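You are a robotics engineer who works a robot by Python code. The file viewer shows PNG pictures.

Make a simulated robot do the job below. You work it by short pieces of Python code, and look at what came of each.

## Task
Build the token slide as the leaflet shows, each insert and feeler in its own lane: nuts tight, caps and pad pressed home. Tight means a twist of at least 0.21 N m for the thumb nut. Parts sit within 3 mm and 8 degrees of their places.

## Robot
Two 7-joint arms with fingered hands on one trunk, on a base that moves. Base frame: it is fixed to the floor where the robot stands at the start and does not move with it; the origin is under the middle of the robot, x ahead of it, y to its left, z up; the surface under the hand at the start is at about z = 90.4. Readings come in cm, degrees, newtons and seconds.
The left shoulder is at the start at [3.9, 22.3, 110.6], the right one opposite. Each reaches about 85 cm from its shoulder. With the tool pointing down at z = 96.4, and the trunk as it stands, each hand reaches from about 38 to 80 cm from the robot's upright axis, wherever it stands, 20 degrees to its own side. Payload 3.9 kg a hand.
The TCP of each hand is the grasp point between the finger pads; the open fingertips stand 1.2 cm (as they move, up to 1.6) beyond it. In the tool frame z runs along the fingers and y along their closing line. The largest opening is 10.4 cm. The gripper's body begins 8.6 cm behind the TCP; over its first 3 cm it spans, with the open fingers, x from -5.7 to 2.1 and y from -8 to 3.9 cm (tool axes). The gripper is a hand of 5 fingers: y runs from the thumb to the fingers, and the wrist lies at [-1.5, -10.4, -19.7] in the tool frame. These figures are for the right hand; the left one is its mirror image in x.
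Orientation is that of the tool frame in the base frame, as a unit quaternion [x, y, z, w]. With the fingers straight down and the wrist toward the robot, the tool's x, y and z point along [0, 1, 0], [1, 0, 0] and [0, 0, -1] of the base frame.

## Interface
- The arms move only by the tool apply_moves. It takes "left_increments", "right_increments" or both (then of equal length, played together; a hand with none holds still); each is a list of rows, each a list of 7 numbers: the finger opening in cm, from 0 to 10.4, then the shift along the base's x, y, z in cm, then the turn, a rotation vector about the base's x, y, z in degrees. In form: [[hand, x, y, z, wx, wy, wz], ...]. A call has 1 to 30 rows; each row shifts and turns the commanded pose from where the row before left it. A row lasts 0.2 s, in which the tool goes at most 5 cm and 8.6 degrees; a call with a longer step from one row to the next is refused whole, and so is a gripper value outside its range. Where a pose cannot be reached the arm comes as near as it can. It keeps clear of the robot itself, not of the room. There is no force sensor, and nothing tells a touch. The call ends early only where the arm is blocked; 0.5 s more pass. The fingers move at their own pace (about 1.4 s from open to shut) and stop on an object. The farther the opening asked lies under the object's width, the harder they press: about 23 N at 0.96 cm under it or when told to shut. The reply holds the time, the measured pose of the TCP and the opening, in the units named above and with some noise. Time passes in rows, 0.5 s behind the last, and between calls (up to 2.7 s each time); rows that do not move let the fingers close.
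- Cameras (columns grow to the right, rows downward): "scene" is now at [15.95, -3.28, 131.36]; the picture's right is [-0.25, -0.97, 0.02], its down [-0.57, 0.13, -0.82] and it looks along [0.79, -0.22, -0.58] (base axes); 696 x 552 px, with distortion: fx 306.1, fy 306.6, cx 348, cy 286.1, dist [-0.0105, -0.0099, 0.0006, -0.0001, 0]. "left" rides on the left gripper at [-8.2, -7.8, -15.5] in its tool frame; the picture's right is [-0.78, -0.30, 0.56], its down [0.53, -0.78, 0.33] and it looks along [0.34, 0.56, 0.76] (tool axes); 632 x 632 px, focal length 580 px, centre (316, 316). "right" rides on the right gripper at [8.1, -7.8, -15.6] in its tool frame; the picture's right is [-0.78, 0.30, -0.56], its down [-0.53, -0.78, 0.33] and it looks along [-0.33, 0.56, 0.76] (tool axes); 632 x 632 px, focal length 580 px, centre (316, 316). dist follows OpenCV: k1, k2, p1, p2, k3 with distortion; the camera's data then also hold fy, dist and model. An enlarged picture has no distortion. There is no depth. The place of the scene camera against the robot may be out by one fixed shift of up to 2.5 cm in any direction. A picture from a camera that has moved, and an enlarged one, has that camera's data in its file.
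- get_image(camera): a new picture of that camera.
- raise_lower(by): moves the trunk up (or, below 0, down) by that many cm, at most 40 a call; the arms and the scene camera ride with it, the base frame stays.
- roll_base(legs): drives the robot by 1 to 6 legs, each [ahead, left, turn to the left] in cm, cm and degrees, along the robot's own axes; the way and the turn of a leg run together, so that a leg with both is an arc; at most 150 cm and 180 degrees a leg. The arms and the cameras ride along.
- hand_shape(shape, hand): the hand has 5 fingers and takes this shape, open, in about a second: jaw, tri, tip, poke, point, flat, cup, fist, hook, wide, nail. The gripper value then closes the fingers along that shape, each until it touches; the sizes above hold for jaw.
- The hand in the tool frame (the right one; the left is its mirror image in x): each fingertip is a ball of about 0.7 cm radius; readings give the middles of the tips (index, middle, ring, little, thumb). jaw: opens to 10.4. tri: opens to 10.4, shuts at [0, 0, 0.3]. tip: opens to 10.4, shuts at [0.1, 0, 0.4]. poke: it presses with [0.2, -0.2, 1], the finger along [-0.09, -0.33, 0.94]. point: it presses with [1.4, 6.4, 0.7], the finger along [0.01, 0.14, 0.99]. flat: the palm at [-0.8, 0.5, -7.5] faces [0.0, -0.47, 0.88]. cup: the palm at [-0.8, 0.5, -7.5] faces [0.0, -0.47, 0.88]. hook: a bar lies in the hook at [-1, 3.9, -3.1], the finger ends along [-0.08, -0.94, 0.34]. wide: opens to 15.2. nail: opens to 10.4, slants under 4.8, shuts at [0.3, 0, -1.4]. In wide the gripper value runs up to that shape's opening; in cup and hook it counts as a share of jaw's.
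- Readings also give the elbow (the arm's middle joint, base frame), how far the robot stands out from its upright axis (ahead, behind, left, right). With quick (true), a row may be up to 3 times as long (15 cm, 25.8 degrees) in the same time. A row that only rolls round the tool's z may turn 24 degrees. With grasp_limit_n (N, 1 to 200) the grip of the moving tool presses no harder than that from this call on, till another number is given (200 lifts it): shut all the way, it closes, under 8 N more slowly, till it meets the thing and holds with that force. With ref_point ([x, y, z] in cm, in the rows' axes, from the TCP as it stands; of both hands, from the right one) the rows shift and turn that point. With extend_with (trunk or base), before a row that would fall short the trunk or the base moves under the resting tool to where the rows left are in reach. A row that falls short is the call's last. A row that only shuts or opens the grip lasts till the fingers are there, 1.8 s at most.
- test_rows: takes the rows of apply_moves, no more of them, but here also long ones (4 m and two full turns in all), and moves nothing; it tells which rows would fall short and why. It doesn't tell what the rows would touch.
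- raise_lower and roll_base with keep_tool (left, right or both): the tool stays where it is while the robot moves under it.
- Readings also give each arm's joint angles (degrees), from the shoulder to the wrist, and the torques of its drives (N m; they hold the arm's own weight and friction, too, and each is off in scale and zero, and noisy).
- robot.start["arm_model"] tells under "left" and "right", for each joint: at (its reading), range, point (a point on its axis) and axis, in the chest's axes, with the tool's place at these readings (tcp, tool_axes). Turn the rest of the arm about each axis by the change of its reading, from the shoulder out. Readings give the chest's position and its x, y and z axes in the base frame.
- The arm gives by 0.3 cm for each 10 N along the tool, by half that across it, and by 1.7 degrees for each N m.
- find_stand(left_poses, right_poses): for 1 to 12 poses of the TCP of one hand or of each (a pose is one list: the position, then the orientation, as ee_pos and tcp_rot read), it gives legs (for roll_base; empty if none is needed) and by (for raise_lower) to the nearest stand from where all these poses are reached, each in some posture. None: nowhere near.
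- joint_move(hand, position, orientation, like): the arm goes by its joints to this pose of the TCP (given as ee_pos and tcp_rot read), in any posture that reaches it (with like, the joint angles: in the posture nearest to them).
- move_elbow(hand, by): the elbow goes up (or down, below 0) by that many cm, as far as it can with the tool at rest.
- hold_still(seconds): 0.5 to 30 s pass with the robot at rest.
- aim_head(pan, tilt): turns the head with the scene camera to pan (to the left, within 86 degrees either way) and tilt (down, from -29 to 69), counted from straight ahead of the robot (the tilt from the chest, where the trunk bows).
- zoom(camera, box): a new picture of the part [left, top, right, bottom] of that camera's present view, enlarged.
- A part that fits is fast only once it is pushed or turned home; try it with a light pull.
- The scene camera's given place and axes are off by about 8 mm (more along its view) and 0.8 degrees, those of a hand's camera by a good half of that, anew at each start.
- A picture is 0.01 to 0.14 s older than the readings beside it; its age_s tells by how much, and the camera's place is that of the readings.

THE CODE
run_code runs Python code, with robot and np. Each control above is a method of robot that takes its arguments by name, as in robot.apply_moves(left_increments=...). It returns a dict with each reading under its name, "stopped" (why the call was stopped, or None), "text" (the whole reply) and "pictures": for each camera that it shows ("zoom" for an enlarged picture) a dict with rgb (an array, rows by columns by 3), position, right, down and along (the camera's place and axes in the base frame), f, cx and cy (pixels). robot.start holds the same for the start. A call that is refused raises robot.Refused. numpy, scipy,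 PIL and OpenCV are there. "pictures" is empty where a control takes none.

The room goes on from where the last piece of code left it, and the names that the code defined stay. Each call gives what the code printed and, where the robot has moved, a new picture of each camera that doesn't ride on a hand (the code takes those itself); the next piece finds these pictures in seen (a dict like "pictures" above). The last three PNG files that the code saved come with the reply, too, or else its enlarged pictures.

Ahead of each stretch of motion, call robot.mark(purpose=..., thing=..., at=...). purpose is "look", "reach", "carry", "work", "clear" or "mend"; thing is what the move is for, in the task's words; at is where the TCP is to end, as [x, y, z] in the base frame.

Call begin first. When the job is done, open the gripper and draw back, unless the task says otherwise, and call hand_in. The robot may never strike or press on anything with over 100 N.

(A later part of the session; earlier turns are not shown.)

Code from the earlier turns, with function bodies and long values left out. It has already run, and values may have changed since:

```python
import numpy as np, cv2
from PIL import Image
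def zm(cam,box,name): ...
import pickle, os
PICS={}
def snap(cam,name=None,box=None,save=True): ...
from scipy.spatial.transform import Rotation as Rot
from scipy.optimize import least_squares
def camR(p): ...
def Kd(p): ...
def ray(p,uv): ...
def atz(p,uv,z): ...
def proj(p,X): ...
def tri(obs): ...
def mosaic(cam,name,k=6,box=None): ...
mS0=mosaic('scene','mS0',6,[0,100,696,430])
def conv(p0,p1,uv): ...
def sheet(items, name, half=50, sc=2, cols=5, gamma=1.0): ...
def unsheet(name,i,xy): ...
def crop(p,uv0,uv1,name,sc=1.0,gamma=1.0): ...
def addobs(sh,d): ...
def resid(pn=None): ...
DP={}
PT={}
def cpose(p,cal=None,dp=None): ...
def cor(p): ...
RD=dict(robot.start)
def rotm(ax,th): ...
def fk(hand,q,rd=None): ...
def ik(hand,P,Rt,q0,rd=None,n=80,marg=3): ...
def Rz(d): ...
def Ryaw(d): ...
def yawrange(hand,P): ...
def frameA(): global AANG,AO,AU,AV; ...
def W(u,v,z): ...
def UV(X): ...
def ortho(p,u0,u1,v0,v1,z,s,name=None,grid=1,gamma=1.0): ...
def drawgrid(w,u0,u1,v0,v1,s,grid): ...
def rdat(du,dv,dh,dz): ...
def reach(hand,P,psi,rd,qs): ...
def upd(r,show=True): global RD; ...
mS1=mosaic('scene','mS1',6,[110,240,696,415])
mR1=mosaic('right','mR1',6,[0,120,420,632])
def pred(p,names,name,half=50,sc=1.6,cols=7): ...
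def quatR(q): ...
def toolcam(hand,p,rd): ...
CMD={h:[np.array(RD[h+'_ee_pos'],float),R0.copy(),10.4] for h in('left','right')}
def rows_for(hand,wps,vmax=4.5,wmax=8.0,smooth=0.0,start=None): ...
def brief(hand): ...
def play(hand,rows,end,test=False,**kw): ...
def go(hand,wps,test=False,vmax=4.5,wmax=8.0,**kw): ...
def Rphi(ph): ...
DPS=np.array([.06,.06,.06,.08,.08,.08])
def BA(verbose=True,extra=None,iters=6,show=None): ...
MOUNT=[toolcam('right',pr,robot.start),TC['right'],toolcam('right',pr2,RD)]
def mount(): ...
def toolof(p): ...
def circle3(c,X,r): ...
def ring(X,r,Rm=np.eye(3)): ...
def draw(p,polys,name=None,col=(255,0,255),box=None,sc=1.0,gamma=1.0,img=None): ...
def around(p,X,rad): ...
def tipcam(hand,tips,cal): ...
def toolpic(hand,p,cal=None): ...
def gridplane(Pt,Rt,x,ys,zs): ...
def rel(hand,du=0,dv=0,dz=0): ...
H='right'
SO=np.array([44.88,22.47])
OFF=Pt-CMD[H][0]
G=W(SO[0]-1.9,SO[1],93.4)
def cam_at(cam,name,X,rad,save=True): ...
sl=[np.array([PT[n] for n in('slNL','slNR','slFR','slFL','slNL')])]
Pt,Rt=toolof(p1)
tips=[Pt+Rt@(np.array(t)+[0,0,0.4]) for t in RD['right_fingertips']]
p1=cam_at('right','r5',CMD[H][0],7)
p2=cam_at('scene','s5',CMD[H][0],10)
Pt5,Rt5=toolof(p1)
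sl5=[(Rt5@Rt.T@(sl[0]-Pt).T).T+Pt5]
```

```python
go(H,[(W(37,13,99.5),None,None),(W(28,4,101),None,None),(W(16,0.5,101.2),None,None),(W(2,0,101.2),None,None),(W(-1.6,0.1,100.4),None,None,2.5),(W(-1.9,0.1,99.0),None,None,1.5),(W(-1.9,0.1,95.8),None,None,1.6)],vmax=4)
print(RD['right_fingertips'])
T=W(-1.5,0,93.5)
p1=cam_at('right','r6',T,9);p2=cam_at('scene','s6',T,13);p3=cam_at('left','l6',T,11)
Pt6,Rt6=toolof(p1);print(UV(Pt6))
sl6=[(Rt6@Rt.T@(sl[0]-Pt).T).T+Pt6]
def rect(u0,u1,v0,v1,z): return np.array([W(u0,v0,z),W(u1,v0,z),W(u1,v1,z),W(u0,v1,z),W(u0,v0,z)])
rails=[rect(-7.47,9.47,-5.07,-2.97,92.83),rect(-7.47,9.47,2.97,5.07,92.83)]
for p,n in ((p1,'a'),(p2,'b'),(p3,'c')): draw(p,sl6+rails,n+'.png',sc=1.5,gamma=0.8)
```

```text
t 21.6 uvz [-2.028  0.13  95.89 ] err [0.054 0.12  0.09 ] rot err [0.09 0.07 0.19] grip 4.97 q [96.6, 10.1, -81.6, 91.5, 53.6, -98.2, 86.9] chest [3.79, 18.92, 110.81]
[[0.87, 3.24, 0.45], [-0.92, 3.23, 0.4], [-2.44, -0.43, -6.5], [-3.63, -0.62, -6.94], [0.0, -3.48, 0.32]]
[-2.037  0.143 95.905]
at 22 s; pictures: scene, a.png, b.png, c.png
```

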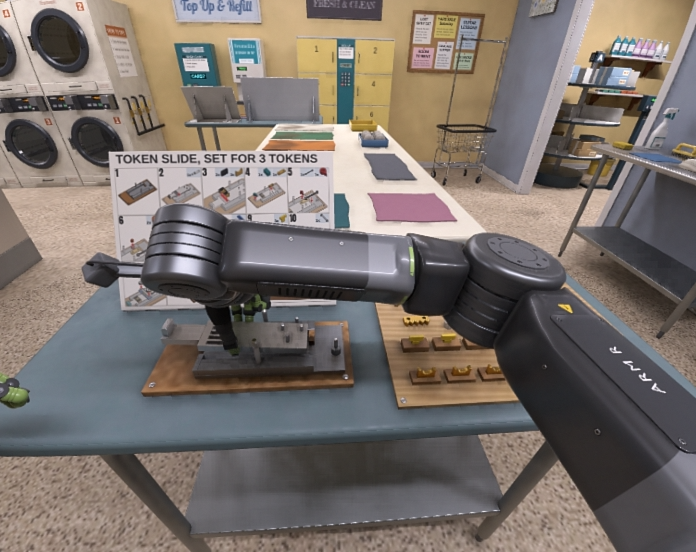

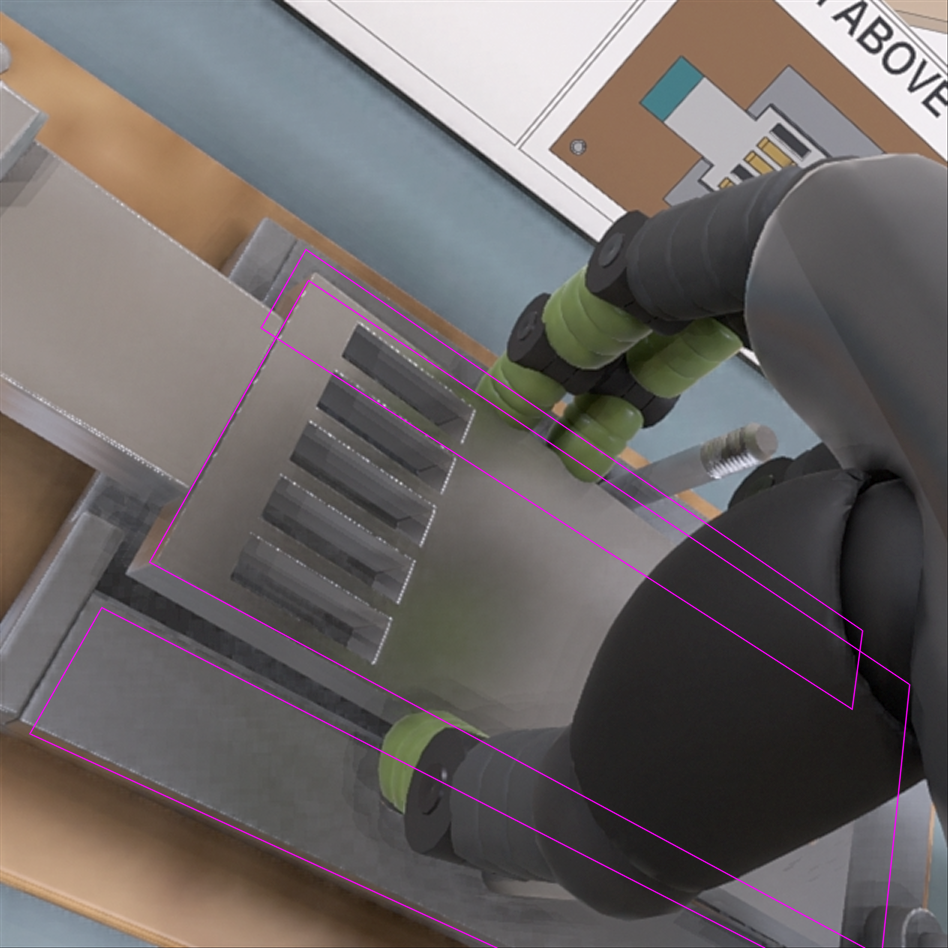

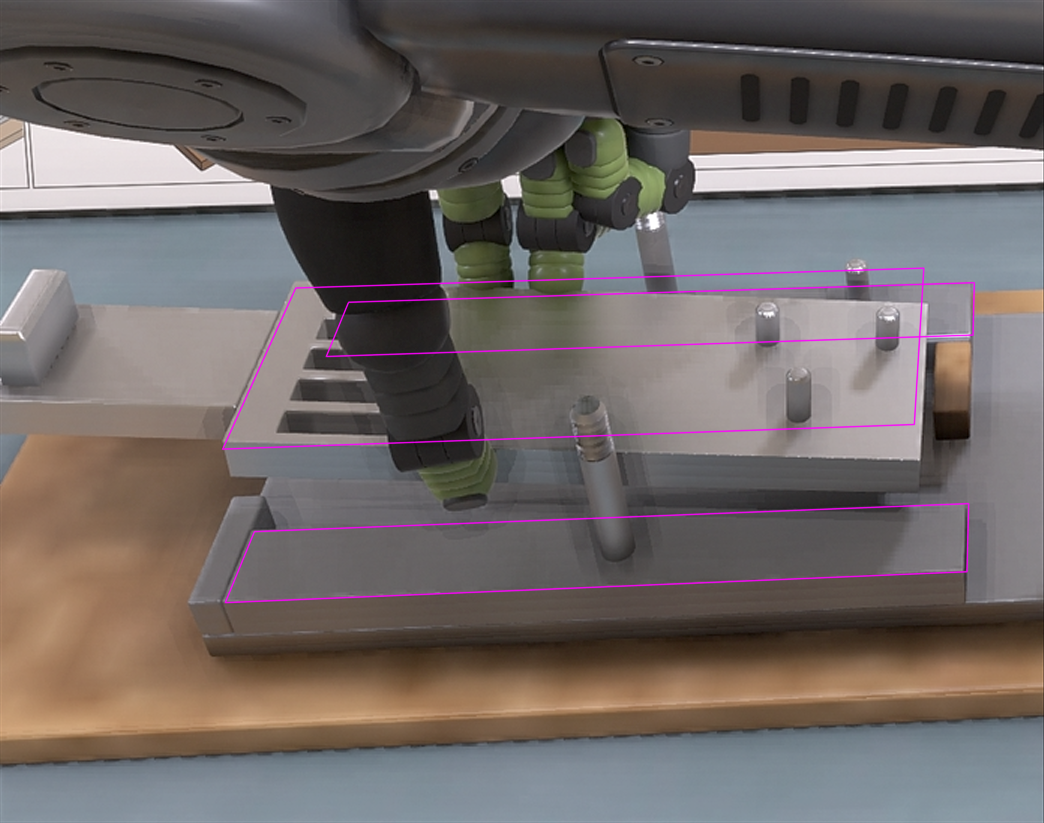

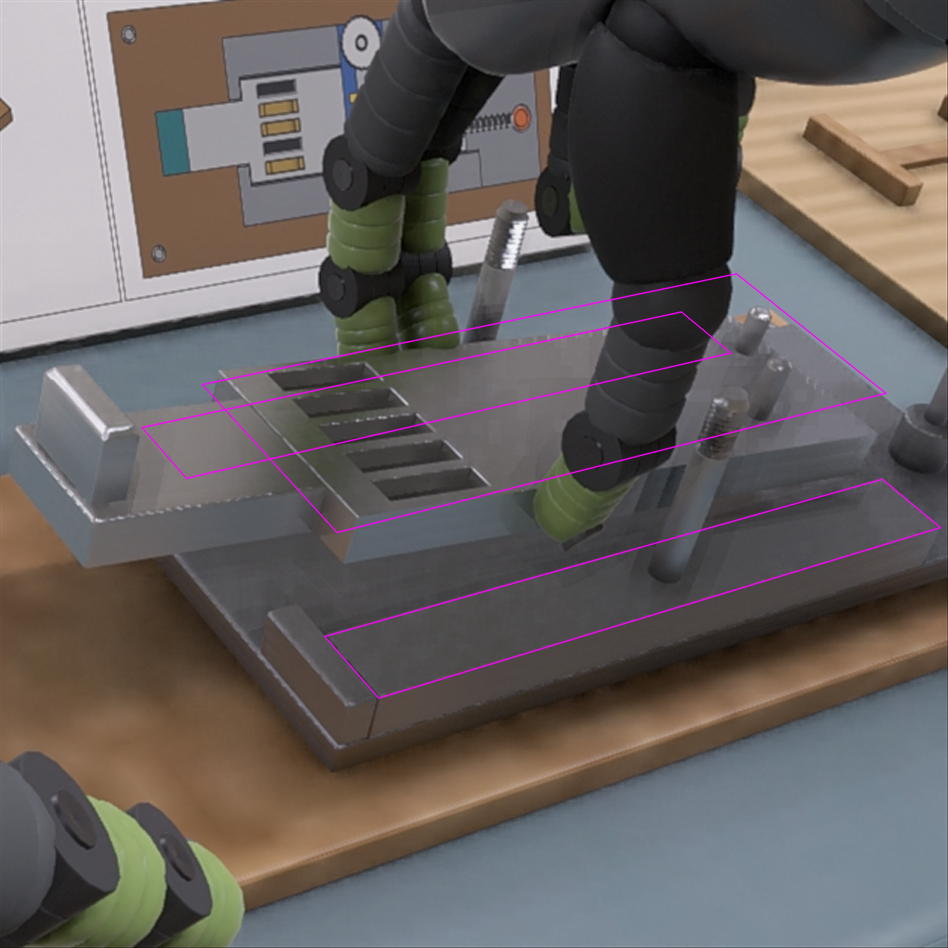

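```python
NV=[0]
def views(X,rad,cams=('right','scene','left'),ks={'right':3,'scene':6,'left':6},pts=None):
    NV[0]+=1;out={}
    for c in cams:
        p0=snap(c);b=np.array(around(p0,X,rad))
        if pts is not None:
            uv=np.atleast_2d(proj(cor(p0),pts));b=np.r_[np.minimum(b[:2],uv.min(0)-8),np.maximum(b[2:],uv.max(0)+8)]
        out[c]=mosaic(c,'%s%d'%(c[0].upper(),100+NV[0]),ks[c],b)
        if c=='right': MOUNT.append(toolcam('right',p0,RD))
    return out
RA=np.array([AU,AV,[0,0,1.]]).T
def partpts(model,pose):
    """pose: u,v,z, rx,ry,rz (deg about u,v,z)"""
    Rm=RA@Rot.from_euler('xyz',pose[3:],degrees=True).as_matrix()
    return {n:W(*pose[:3])+Rm@np.array(x,float) for n,x in model.items()}
def ask(V,P,sel,name='a.png',cm=0.7,T=140,cols=8,gamma=0.75):
    """tiles of +-cm about predicted points; sel: cam -> names"""
    its=[];tiles=[]
    for c,names in sel.items():
        p=V[c];q=cor(p)
        for n in names:
            X=P[n] if n in P else PT[n];uv=proj(q,X);sc=T/2/(cm*q['f']/((X-q['position'])@q['along']))
            A=np.array([[sc,0,T/2-sc*uv[0]],[0,sc,T/2-sc*uv[1]]],float)
            src=p['rgb']
            w=cv2.warpAffine(src,A,(T,T),flags=cv2.INTER_CUBIC);w=(255*(w/255.)**gamma).astype(np.uint8);k=T//2
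            for d in (-1,1):
                cv2.line(w,(k+d*6,k),(k+d*14,k),(255,0,255),1);cv2.line(w,(k,k+d*6),(k,k+d*14),(255,0,255),1)
            w[k,k]=(255,0,255);lab='%d %s %s'%(len(its),c[0],n)
            cv2.putText(w,lab,(3,12),0,0.4,(0,0,0),3);cv2.putText(w,lab,(3,12),0,0.4,(255,255,0),1);w[0]=0;w[:,0]=0
            its.append((p,n,uv,sc));tiles.append(w)
    rows=(len(its)+cols-1)//cols;S=np.zeros((rows*T,min(cols,len(its))*T,3),np.uint8)
    for i,w in enumerate(tiles): S[(i//cols)*T:(i//cols+1)*T,(i%cols)*T:(i%cols+1)*T]=w
    Image.fromarray(S).save(name);ASK[name]=(its,T,cols)
ASK={}
def answers(xys,name='a.png'):
    its,T,cols=ASK[name];out=[]
    for xy in xys:
        i=int(xy[1]//T)*cols+int(xy[0]//T);p,n,uv,sc=its[i]
        out.append((p,n,uv+(np.array(xy,float)-[(i%cols)*T+T/2,(i//cols)*T+T/2])/sc))
    return out
def fit(obs,model=None,pose0=None,sd0=(1,1,1,5,5,5),quiet=False):
    pics=list({p['name']:p for p,n,uv in obs}.values());model=model or {}
    pose0=np.zeros(6) if pose0 is None else np.array(pose0,float)
    def res(x,raw=False):
        P=partpts(model,x[:6]);r=[]
        cs={p['name']:cpose(p,None,x[6+6*j:12+6*j]) for j,p in enumerate(pics)}
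        for p,n,uv in obs:
            o,R,f=cs[p['name']];c=R@((P[n] if n in P else PT[n])-o)
            e=(c[:2]/c[2]-(uv-[p['cx'],p['cy']])/f)*c[2]
            r.append(e if raw else e/(0.03 if p['cam']=='scene' else 0.018))
        if raw: return r
        return np.concatenate(r+[(x[:6]-pose0)/sd0,(x[6:].reshape(-1,6)/(DPS*1.3)).ravel()])
    s=least_squares(res,np.r_[pose0,np.zeros(6*len(pics))],x_scale='jac')
    for j,p in enumerate(pics): DP[p['name']]=s.x[6+6*j:12+6*j]
    sd=np.sqrt(np.diag(np.linalg.inv(s.jac.T@s.jac)))
    if not quiet:
        print('pose',s.x[:6],'sd',sd[:6]);print('res',' '.join('%s.%s:%.2f'%(p['cam'][0],n,np.linalg.norm(e)) for (p,n,uv),e in zip(obs,res(s.x,True))))
        for p in pics: print(p['name'],DP[p['name']])
    return s.x[:6]
SLIDE={n.replace('sl','q').replace('pin','qp'):UV(PT[n])-np.r_[SO,92.405] for n in('slNL','slFL','slNR','slFR','pin1','pin2','pin3','slotNL','slotNR','slotFL','slotFR')}
print(SLIDE)
for n,(u,v) in dict(lipN=(-8.25,-5.07),lipF=(-8.25,5.07),railN=(9.47,-5.07),railF=(9.47,5.07)).items(): PT[n]=W(u,v,92.83)
V=views(W(0.5,0,94),11)
pose=np.array([-0.1,0,95.15,0,4,0])
ask(V,partpts(SLIDE,pose),{'right':['qNL','qFL','qotNL','qotNR','qotFR','studF','asFL','lipF'],'scene':['qNL','qFL','qNR','qFR','qp1','qp2','qp3','studN','ppin','spin','asNR','lipN','railN'],'left':['qNL','qFL','qNR','qp2','qp3','qotNR','qotFR','studF','studN','spin','lipN']})
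```

```text
{'qNL': array([-7.415, -2.774,  0.001]), 'qFL': array([-7.395,  2.753,  0.002]), 'qNR': array([ 8.479, -2.774,  0.007]), 'qFR': array([ 8.483,  2.798, -0.   ]), 'qp1': array([4.478, 1.208, 1.092]), 'qp2': array([7.485, 1.223, 1.091]), 'qp3': array([ 5.486, -1.381,  1.384]), 'qotNL': array([-6.354, -2.448,  0.006]), 'qotNR': array([-3.614, -2.444,  0.003]), 'qotFL': array([-6.344,  2.474,  0.002]), 'qotFR': array([-3.62 ,  2.482,  0.003])}
at 22 s; pictures: a.png
```

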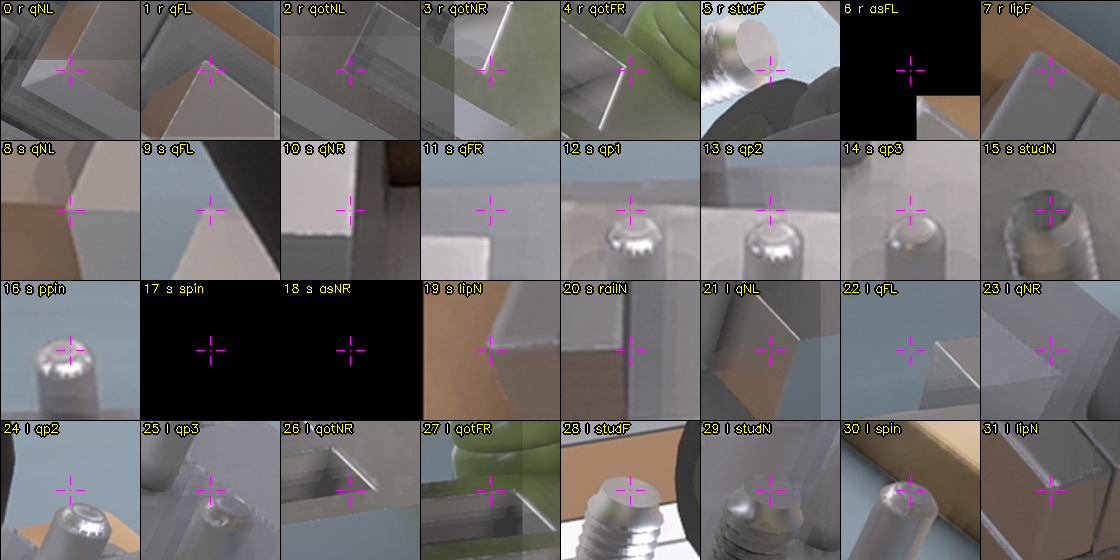

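```python
ob=answers([(67,66),(206,61),(345,68),(483,73),(627,67),(758,47),(66,207),(208,210),(350,234),(489,237),(636,227),(774,226),(916,226),(1046,211),(66,349),(802,340),(936,343),(1062,372),(85,514),(227,506),(377,492),(517,491),(629,492),(769,491),(910,492)])
pose=fit(ob,SLIDE,pose)
for n,X in partpts(SLIDE,pose).items(): print(n,UV(X))
print(UV(toolof(V['right'])[0]),UV(CMD[H][0]))
```

```text
pose [-0.    -0.214 95.2   -0.307  5.448  0.169] sd [0.017 0.019 0.018 0.168 0.093 0.088]
res r.qNL:0.03 r.qFL:0.01 r.qotNL:0.01 r.qotNR:0.03 r.qotFR:0.02 r.studF:0.01 s.qNL:0.01 s.qFL:0.04 s.qNR:0.04 s.qFR:0.04 s.qp1:0.01 s.qp2:0.06 s.qp3:0.02 s.studN:0.02 s.ppin:0.02 l.qNL:0.03 l.qFL:0.00 l.qNR:0.01 l.qp2:0.01 l.qp3:0.02 l.qotNR:0.03 l.qotFR:0.03 l.studF:0.02 l.studN:0.01 l.spin:0.01
R101 [-0.182 -0.183 -0.008 -0.009  0.01   0.081]
S101 [-0.074 -0.041  0.053  0.003  0.012 -0.015]
L101 [-0.013  0.068  0.038 -0.014 -0.027 -0.031]
qNL [-7.372 -3.011 95.92 ]
qFL [-7.371  2.516 95.89 ]
qNR [ 8.451 -2.963 94.418]
qFR [ 8.434  2.609 94.38 ]
qp1 [ 4.557  1.012 95.856]
qp2 [ 7.55   1.037 95.57 ]
qp3 [ 5.597 -1.571 96.065]
qotNL [-6.317 -2.681 95.823]
qotNR [-3.589 -2.669 95.56 ]
qotFL [-6.324  2.241 95.791]
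qotFR [-3.612  2.257 95.533]
[-1.818  0.001 95.897] [-1.9  0.1 95.8]
at 22 s; pictures: none, as the robot has not moved
```

```python
Pt6,Rt6=toolof(V['right'])
def atplane(p,uv,Pt,Rt,ax,val):
    o,v=ray(cor(p),uv);o=Rt.T@(o-Pt);v=Rt.T@v;return o+v*(val-o[ax])/v[ax]
for x in(-1.6,-2.0,-2.5): print(x,atplane(p3,np.array([549,190])/1.5,Pt6,Rt6,0,x),atplane(p1,np.array([760,488])/1.5,Pt6,Rt6,0,x))
for x in(-4.5,-5.2): print(atplane(p2,np.array([682,183])/1.5,Pt6,Rt6,0,x))
X,e=tri([(cor(p3),np.array([549,190])/1.5),(cor(p1),np.array([760,488])/1.5)]);print(Rt6.T@(X-Pt6),e)
print('stud top in tool',Rt6.T@(PT['studF']-Pt6))
```

```text
-1.6 [-1.6    1.457 -3.641] [-1.6    1.759 -3.403]
-2.0 [-2.     1.859 -3.378] [-2.     2.13  -2.936]
-2.5 [-2.5    2.362 -3.049] [-2.5    2.592 -2.351]
[-4.5    2.047 -3.155]
[-5.2   -0.941 -5.538]
[-1.48   1.495 -3.653] [0.113, 0.113]
stud top in tool [-3.144  3.969 -1.759]
at 22 s; pictures: none, as the robot has not moved
```

```python
go(H,[(rel(H,0.02,0.21,-0.25),Rphi(-0.17),None,0.5),(rel(H,0.04,0.21,-1.2),None,None,0.5),(rel(H,0.12,0.21,-1.5),None,None,0.5)])
print(RD['right_fingertips'])
V=views(W(0.5,0,93),10)
pose=pose+[0.12,0.21,-1.5,0,0,-0.17]
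ask(V,partpts(SLIDE,pose),{'right':['qNL','qFL','qotNR','qotFR','studF'],'scene':['qNL','qFL','qNR','qFR','qp1','qp3','studN','ppin'],'left':['qNL','qFL','qNR','qp1','qp2','qp3','qotNR','qotFR','studF','studN','spin']})
q=V['left'];draw(q,[],'b.png',sc=0.55,gamma=0.7)
q=V['scene'];draw(q,[],'c.png',sc=1.2,gamma=0.7)
```

```text
t 22.7 uvz [-1.804  0.286 94.41 ] err [-0.019  0.028  0.11 ] rot err [0.09 0.07 0.36] grip 4.97 q [95.1, 10.6, -82.4, 91.9, 52.2, -97.2, 87.3] chest [3.8, 18.96, 110.81]
[[0.87, 3.24, 0.45], [-0.92, 3.23, 0.4], [-2.44, -0.43, -6.5], [-3.63, -0.62, -6.94], [0.0, -3.48, 0.32]]
at 23 s; pictures: scene, a.png, b.png, c.png
```

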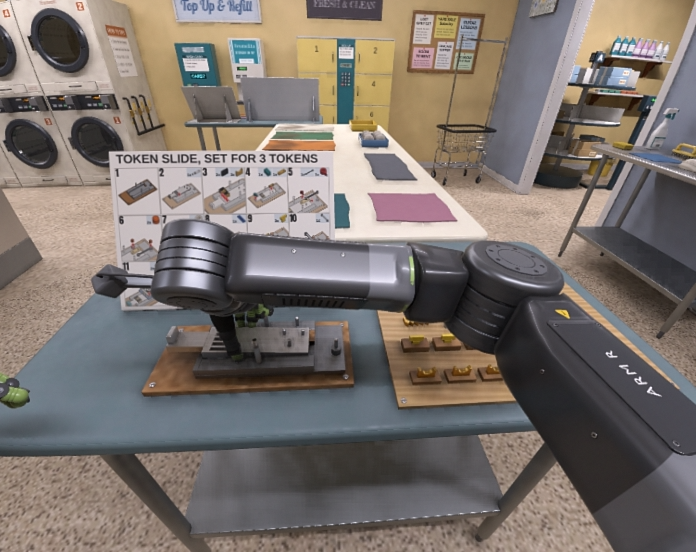

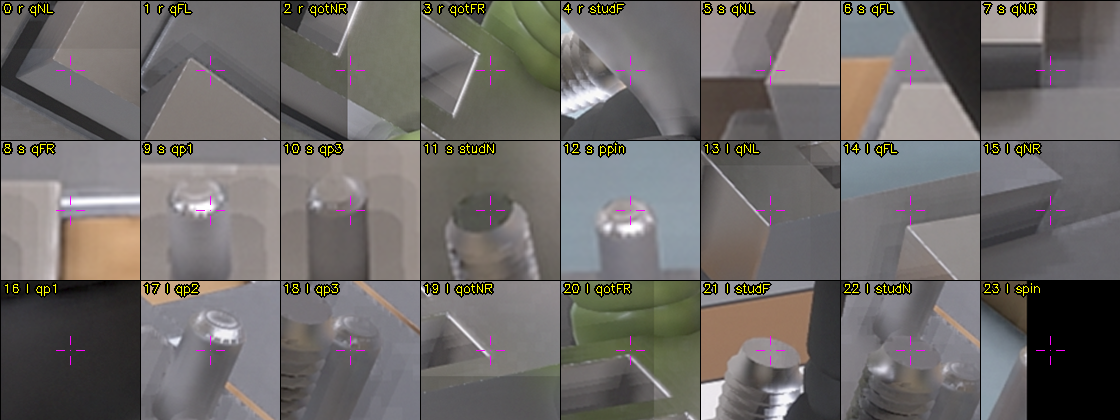

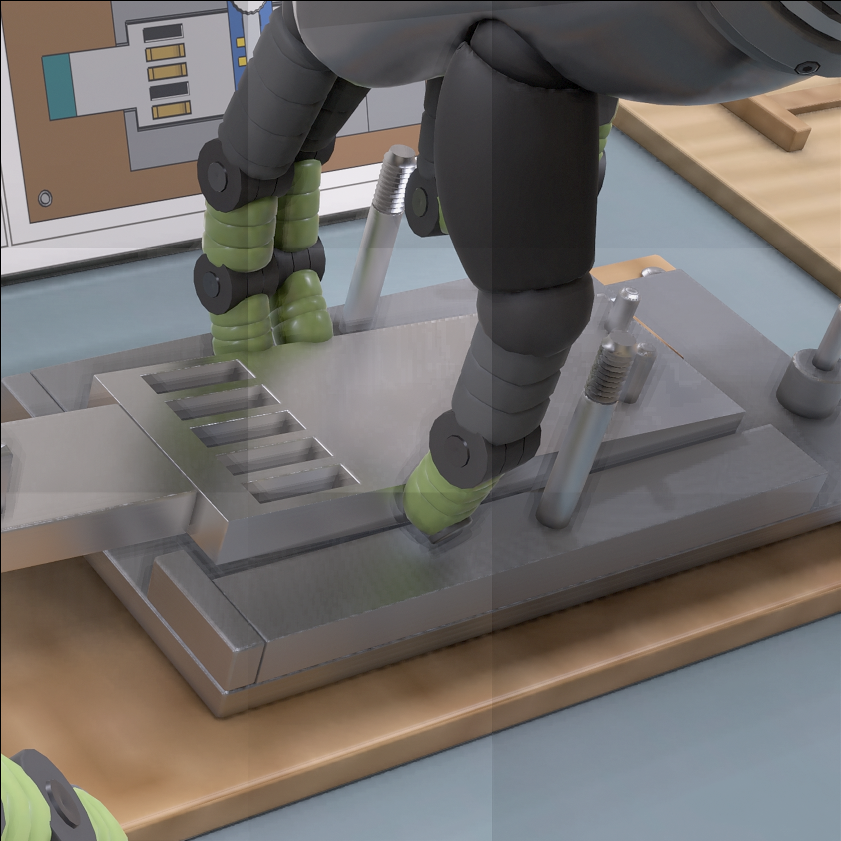

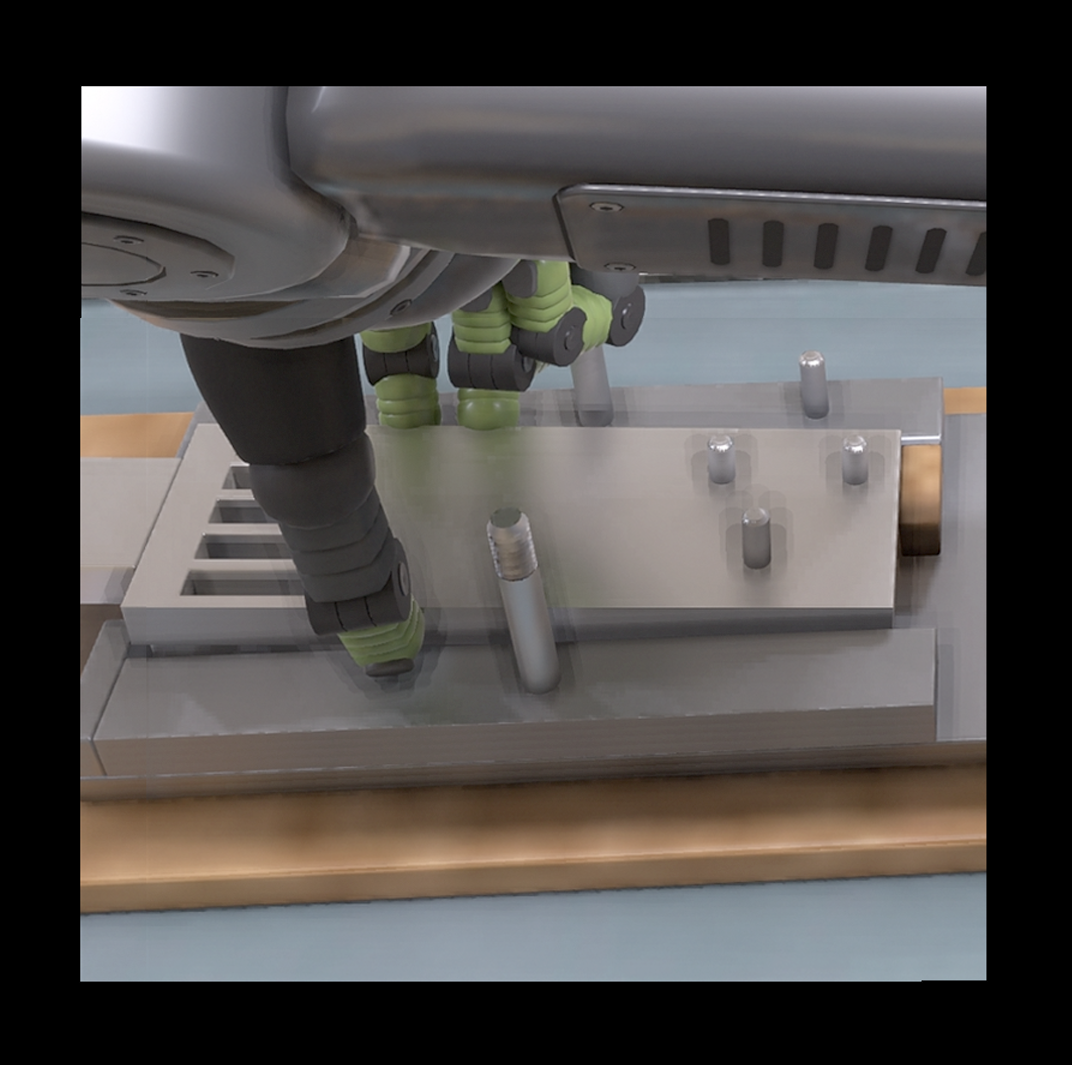

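```python
ob=answers([(53,60),(190,58),(339,55),(478,54),(764,84),(904,84),(1043,42),(60,181),(197,188),(337,185),(486,213),(626,210),(770,227),(908,225),(1062,178),(221,319),(352,325),(491,357),(630,356),(771,352),(911,351)])
pose=fit(ob,SLIDE,pose)
for n,X in partpts(SLIDE,pose).items(): print(n,UV(X))
print(UV(toolof(V['right'])[0]),UV(CMD[H][0]))
```

```text
pose [ 0.089 -0.006 93.803 -0.067  3.529  0.305] sd [0.019 0.023 0.02  0.178 0.114 0.099]
res r.qNL:0.01 r.qFL:0.01 r.qotNR:0.01 r.qotFR:0.00 s.qNL:0.01 s.qFL:0.03 s.qNR:0.01 s.qFR:0.03 s.qp1:0.02 s.qp3:0.04 s.studN:0.03 s.ppin:0.01 l.qNL:0.01 l.qFL:0.02 l.qNR:0.01 l.qp2:0.03 l.qp3:0.04 l.qotNR:0.02 l.qotFR:0.02 l.studF:0.01 l.studN:0.01
R102 [-0.119 -0.119 -0.022 -0.006  0.003 -0.003]
S102 [-0.024 -0.029  0.021 -0.015  0.002 -0.008]
L102 [-0.002  0.053  0.034 -0.001 -0.015 -0.011]
qNL [-7.297 -2.819 94.264]
qFL [-7.306  2.707 94.257]
qNR [ 8.567 -2.735 93.292]
qFR [ 8.541  2.838 93.277]
qp1 [ 4.619  1.227 94.616]
qp2 [ 7.62   1.259 94.43 ]
qp3 [ 5.658 -1.355 94.848]
qotNL [-6.239 -2.488 94.203]
qotNR [-3.504 -2.469 94.031]
qotFL [-6.256  2.434 94.192]
qotFR [-3.537  2.457 94.025]
[-1.681  0.217 94.414] [-1.78  0.31 94.3 ]
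at 23 s; pictures: none, as the robot has not moved
```

```python
robot.mark(purpose='clear',thing='slide',at=[float(x) for x in rel(H,0,0,2.5)])
go(H,[(None,None,5.8),(rel(H,0,0,0.2),None,6.6),(rel(H,0,0,2.5),None,6.6,1.2)])
V=views(W(0.5,0,93),10,cams=('scene','left'))
pose=np.array([0,0,92.65,0,0,0])
ask(V,partpts(SLIDE,pose),{'scene':['qNL','qFL','qNR','qFR','qp1','qp2','qp3','studN','ppin'],'left':['qNL','qFL','qNR','qp1','qp2','qp3','qotNL','qotNR','qotFL','qotFR','studF','studN']})
q=V['left'];draw(q,[],'b.png',sc=0.55,gamma=0.7)
```

```text
t 24.7 uvz [-1.743  0.237 96.8  ] err [-0.079 -0.022  0.   ] rot err [ 0.02  0.16 -0.21] grip 6.57 q [97.9, 10.3, -81.4, 91.1, 54.9, -98.6, 86.6] chest [3.77, 18.92, 110.79]
at 25 s; pictures: scene, a.png, b.png
```

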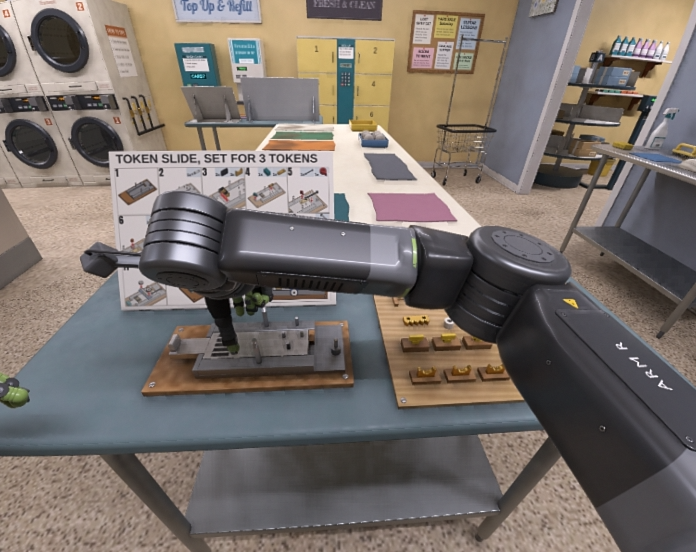

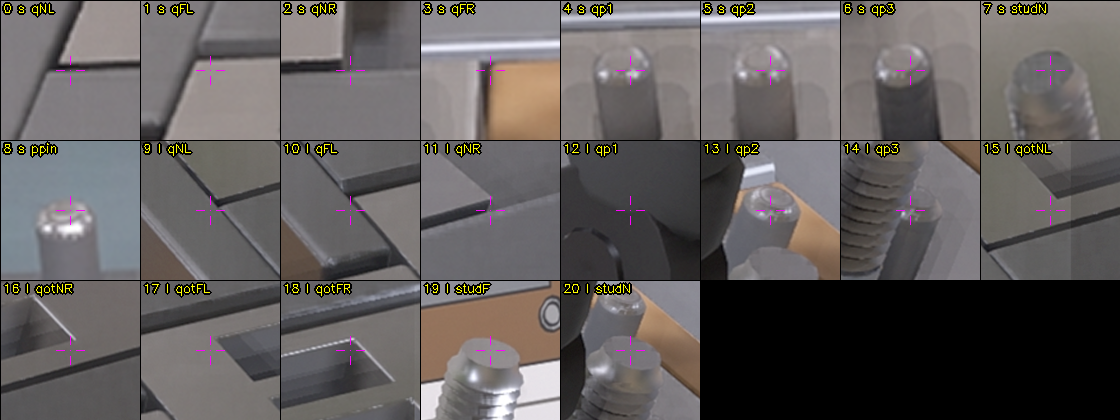

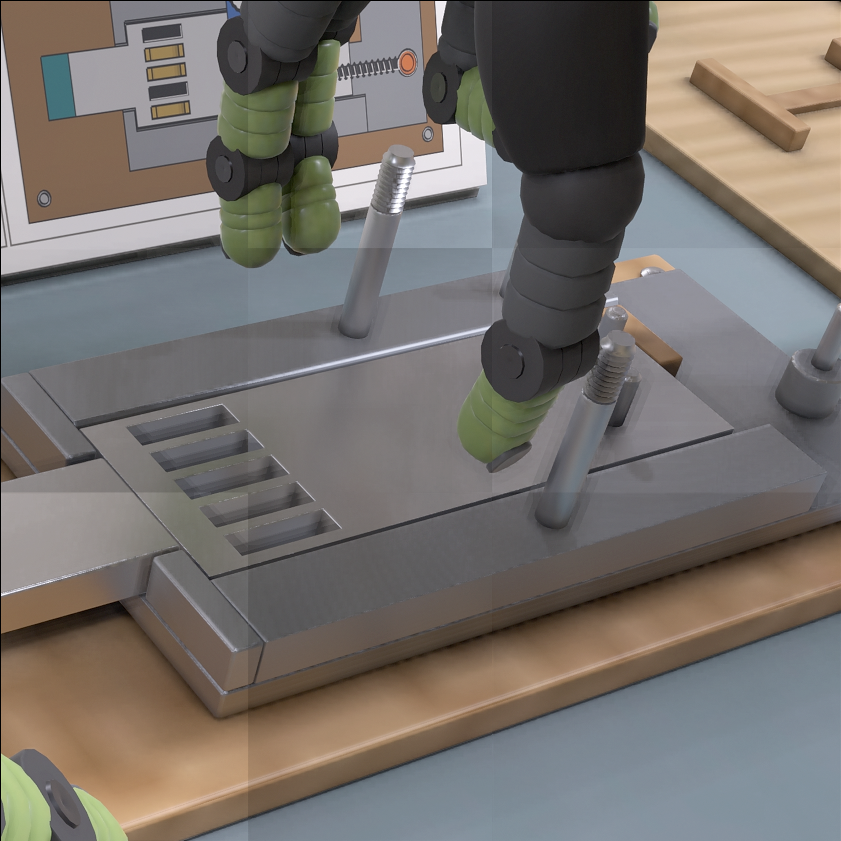

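```python
ob=answers([(59,62),(197,57),(341,60),(480,62),(623,57),(761,58),(902,58),(1047,65),(66,211),(217,203),(355,199),(491,201),(773,200),(1059,200),(75,341),(215,338),(353,338),(491,350),(631,351)])
SP=fit(ob,SLIDE,pose)
for n,X in partpts(SLIDE,SP).items(): print(n,UV(X))
for p,n in ((mR1,'a'),(mS0,'b'),(mS1,'c')): ortho(p,23,51,-9,3,92.3,45,n+'.png',gamma=0.7)
```

```text
pose [-0.027 -0.026 92.797  0.307  0.257  0.316] sd [0.02  0.025 0.022 0.181 0.118 0.107]
res s.qNL:0.02 s.qFL:0.01 s.qNR:0.02 s.qFR:0.04 s.qp1:0.03 s.qp2:0.01 s.qp3:0.02 s.studN:0.03 s.ppin:0.03 l.qNL:0.02 l.qFL:0.01 l.qNR:0.01 l.qp2:0.01 l.qotNL:0.02 l.qotNR:0.01 l.qotFL:0.01 l.qotFR:0.01 l.studF:0.01 l.studN:0.01
S103 [-0.059 -0.019  0.014 -0.055 -0.003  0.023]
L103 [ 0.002  0.037  0.024  0.002  0.022 -0.012]
qNL [-7.426 -2.841 92.817]
qFL [-7.436  2.686 92.847]
qNR [ 8.467 -2.753 92.751]
qFR [ 8.44   2.82  92.773]
qp1 [ 4.449  1.201 93.875]
qp2 [ 7.456  1.233 93.861]
qp3 [ 5.473 -1.383 94.149]
qotNL [-6.368 -2.509 92.819]
qotNR [-3.627 -2.489 92.803]
qotFL [-6.384  2.413 92.84 ]
qotFR [-3.66   2.437 92.829]
at 25 s; pictures: a.png, b.png, c.png
```

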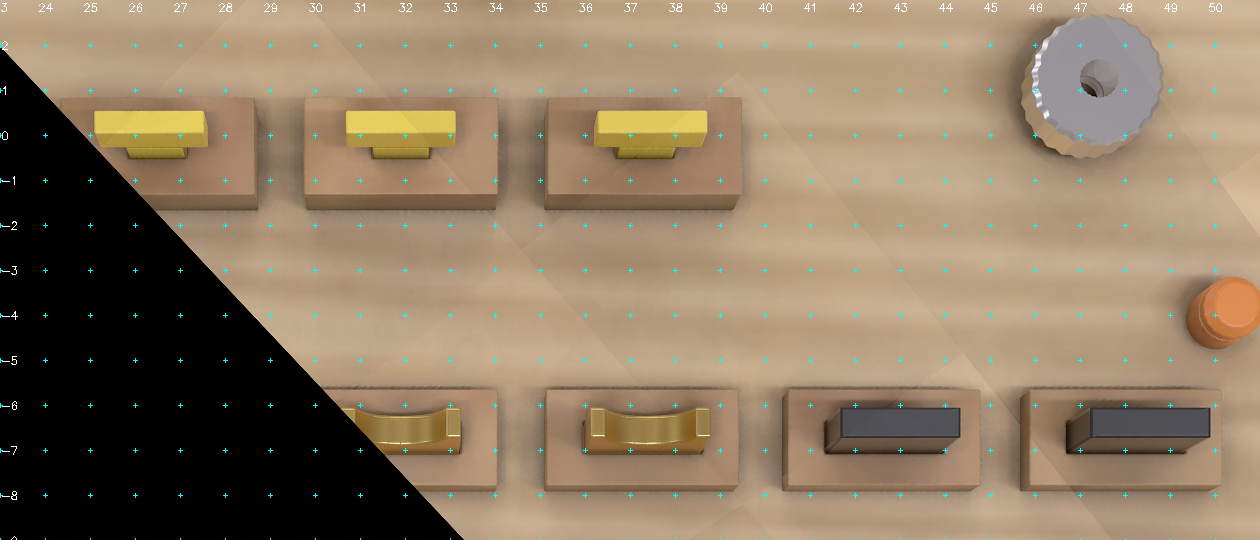

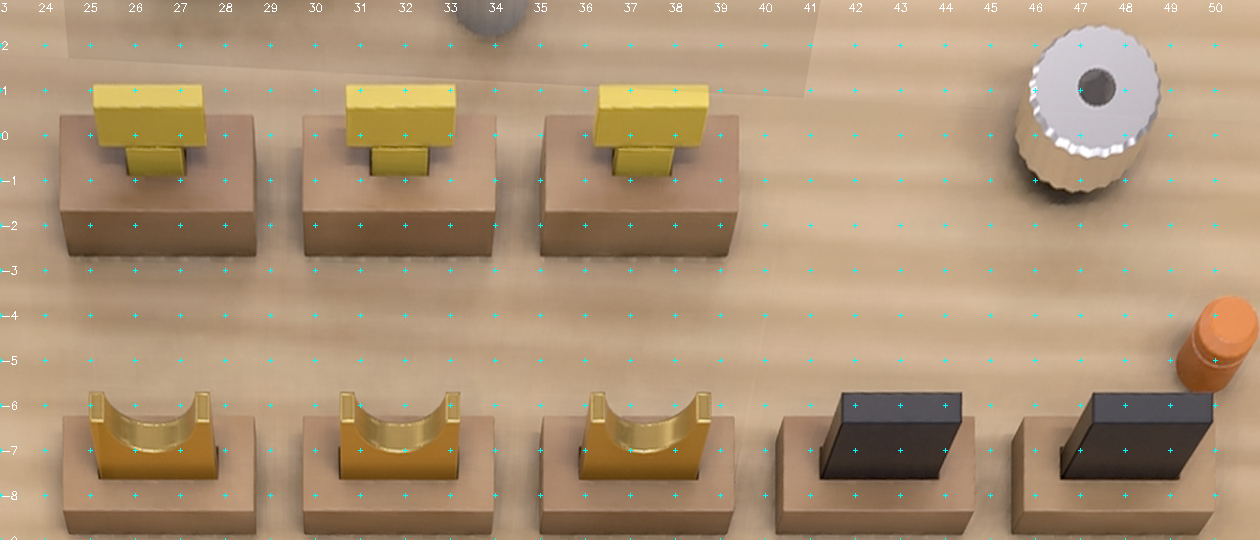

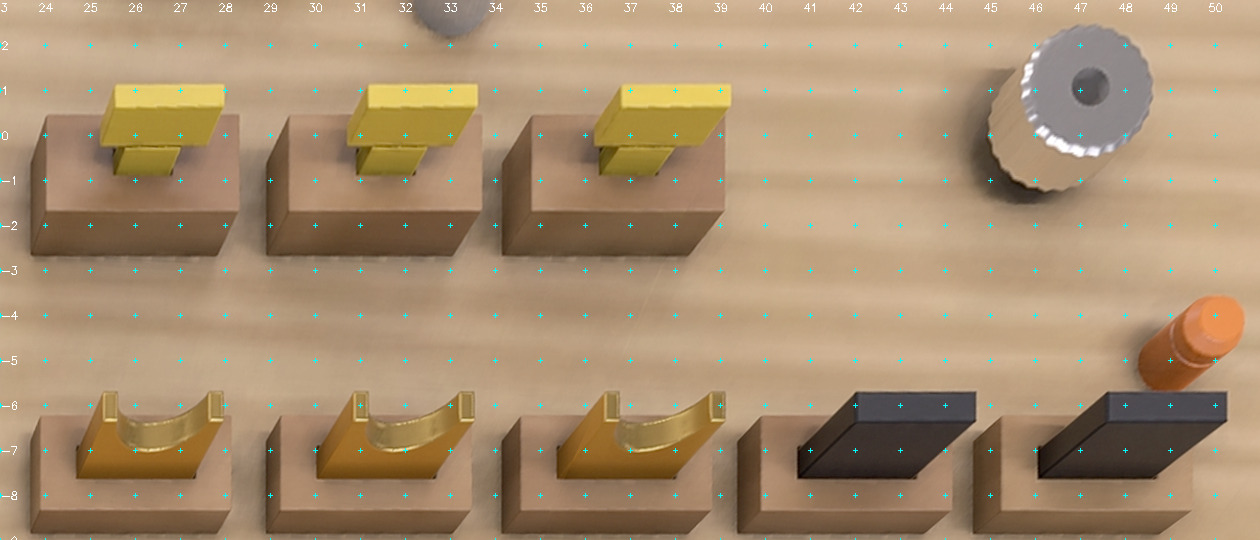

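```python
def trio(lst,u0,v1,z,s):
    ob=[]
    for p,xy in lst:
        c=cor(p);ob.append((c,proj(c,W(u0+xy[0]/s,v1-xy[1]/s,z))))
    X,e=tri(ob);return UV(X),max(e)
def t3(a,b,c): return trio([(p,xy) for p,xy in zip((mR1,mS0,mS1),(a,b,c)) if xy],23,3,92.3,45)
print('blk1 FL',t3((841,408),(842,393),(856,392)),'NR',t3((960,437),(962,421),(976,421)))
print('blk2 FL',t3((1091,408),(1094,393),(1108,392)),'NR',t3((1210,437),(1213,421),(1227,421)))
print('br3 FL',t3((591,408),(591,393),(605,392)),'NR',t3((710,436),(711,421),(725,421)))
print('br2 FL',t3(None,(340,393),(354,392)),'NR',t3((460,436),(460,421),(474,421)))
print('br1 FL',t3(None,(90,393),(103,392)),'NR',t3(None,(209,421),(223,421)))
print('holder top NL',t3((547,486),(541,511),(519,511)),'bottom NL',t3((545,490),(540,534),(502,533)))
print('fe1 FL',t3((95,111),(94,85),(115,85)),'NR',t3((204,133),(203,106),(224,106)))
print('fe2 FL',t3((346,111),(346,85),(368,85)),'NR',t3((455,133),(455,106),(477,106)))
print('fe3 FL',t3((598,111),(599,85),(621,85)),'NR',t3((707,133),(709,106),(731,106)))
print('fe head bottom',t3((346,147),(346,146),(347,146)),'stem',t3((372,158),(371,176),(357,176)),t3((430,158),(429,176),(415,176)))
print('fe holder top NL',t3((304,194),(302,211),(286,211)),'bottom',t3((305,210),(304,256),(266,256)))
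print('cap',t3((1233,301),(1229,321),(1219,321)))
```

```text
blk1 FL (array([41.557, -6.188, 92.877]), 0.014) NR (array([44.167, -6.829, 92.899]), 0.01)
blk2 FL (array([47.055, -6.195, 92.887]), 0.009) NR (array([49.653, -6.83 , 92.9  ]), 0.009)
br3 FL (array([36.067, -6.188, 92.876]), 0.017) NR (array([38.688, -6.809, 92.877]), 0.009)
br2 FL (array([30.563, -6.202, 92.895]), 0.008) NR (array([33.199, -6.809, 92.876]), 0.011)
br1 FL (array([25.09 , -6.17 , 92.856]), 0.008) NR (array([27.7  , -6.829, 92.9  ]), 0.0)
holder top NL (array([35.174, -7.597, 91.258]), 0.052) bottom NL (array([35.211, -7.568, 90.514]), 0.022)
fe1 FL (array([25.236,  0.215, 93.201]), 0.009) NR (array([27.602, -0.26 , 93.215]), 0.023)
fe2 FL (array([30.707,  0.204, 93.216]), 0.009) NR (array([33.07 , -0.271, 93.231]), 0.022)
fe3 FL (array([36.193,  0.207, 93.212]), 0.013) NR (array([38.566, -0.275, 93.237]), 0.014)
fe head bottom (array([30.69 , -0.281, 92.339]), 0.001) stem (array([31.256, -0.299, 91.65 ]), 0.008) (array([32.565, -0.3  , 91.652]), 0.009)
fe holder top NL (array([29.694, -1.071, 91.612]), 0.033) bottom (array([29.698, -1.125, 90.543]), 0.009)
cap (array([50.675, -3.567, 91.663]), 0.066)
at 25 s; pictures: none, as the robot has not moved
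```

```python
INS={'br1':26.39,'br2':31.88,'br3':37.38,'bl1':42.86,'bl2':48.35};INV=-6.51;INZ=92.89
robot.mark(purpose='reach',thing='black insert',at=[float(x) for x in W(INS['bl1'],INV,93.3)])
r=upd(robot.hand_shape(shape='tip',hand='right'),False);print(RD['right_fingertips']);CMD[H][2]=10.4
wps=[(W(-1.8,0,100),None,9,3.5),(W(5,-1.5,101.5),Rphi(10),7.5),(W(37,-6.2,100),Rphi(82),3.9),(W(INS['bl1'],INV,97.5),Rphi(90),3.8,3.5),(W(INS['bl1'],INV,95.0),None,3.8,2)]
go(H,wps)
print(RD['right_fingertips'])
def box3(c,l,w,h,yaw=0):
    Rm=RA@Rz(yaw);t=[c+Rm@np.array([a*l/2,b*w/2,0]) for a,b in((-1,-1),(1,-1),(1,1),(-1,1),(-1,-1))];t=np.array(t)
    return [t,t-[0,0,h]]+[np.array([x,x-[0,0,h]]) for x in t[:4]]
def tipsW(p,idx=(0,4),dz=0.4):
    Pt,Rt=toolof(p);return [Pt+Rt@(np.array(RD['right_fingertips'][i])+[0,0,dz]) for i in idx]
X=W(INS['bl1'],INV,INZ)
p1=cam_at('right','r7',X+[0,0,0.7],4.5);p2=cam_at('scene','s7',X,6)
tp=tipsW(p1);print([UV(t) for t in tp],UV(toolof(p1)[0]))
for p,n in((p1,'a'),(p2,'b')): draw(p,[circle3(cor(p),t,0.7) for t in tp]+box3(X,2.61,0.63,1.6),n+'.png',gamma=0.7,sc=1.4)
```

```text
[[0.13, 5.7, 0.27], [-0.86, -0.35, -4.55], [-2.46, -0.67, -5.48], [-3.65, -0.81, -6.18], [-0.05, -5.84, 0.21]]
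t 30.1 uvz [42.942 -6.3   95.01 ] err [ 0.191 -0.12   0.01 ] rot err [0.   0.   0.16] grip 3.74 q [73.3, 84.9, -59.1, 97.7, 123.0, -83.7, -66.1] chest [3.5, 18.5, 111.26]
[[0.03, 2.58, 0.44], [-0.94, -0.44, -4.72], [-2.46, -0.67, -5.48], [-3.63, -0.78, -6.25], [0.04, -2.73, 0.29]]
[array([40.239, -6.368, 94.242]), array([45.549, -6.36 , 94.397])] [42.818 -6.331 95.085]
at 30 s; pictures: scene, a.png, b.png
```

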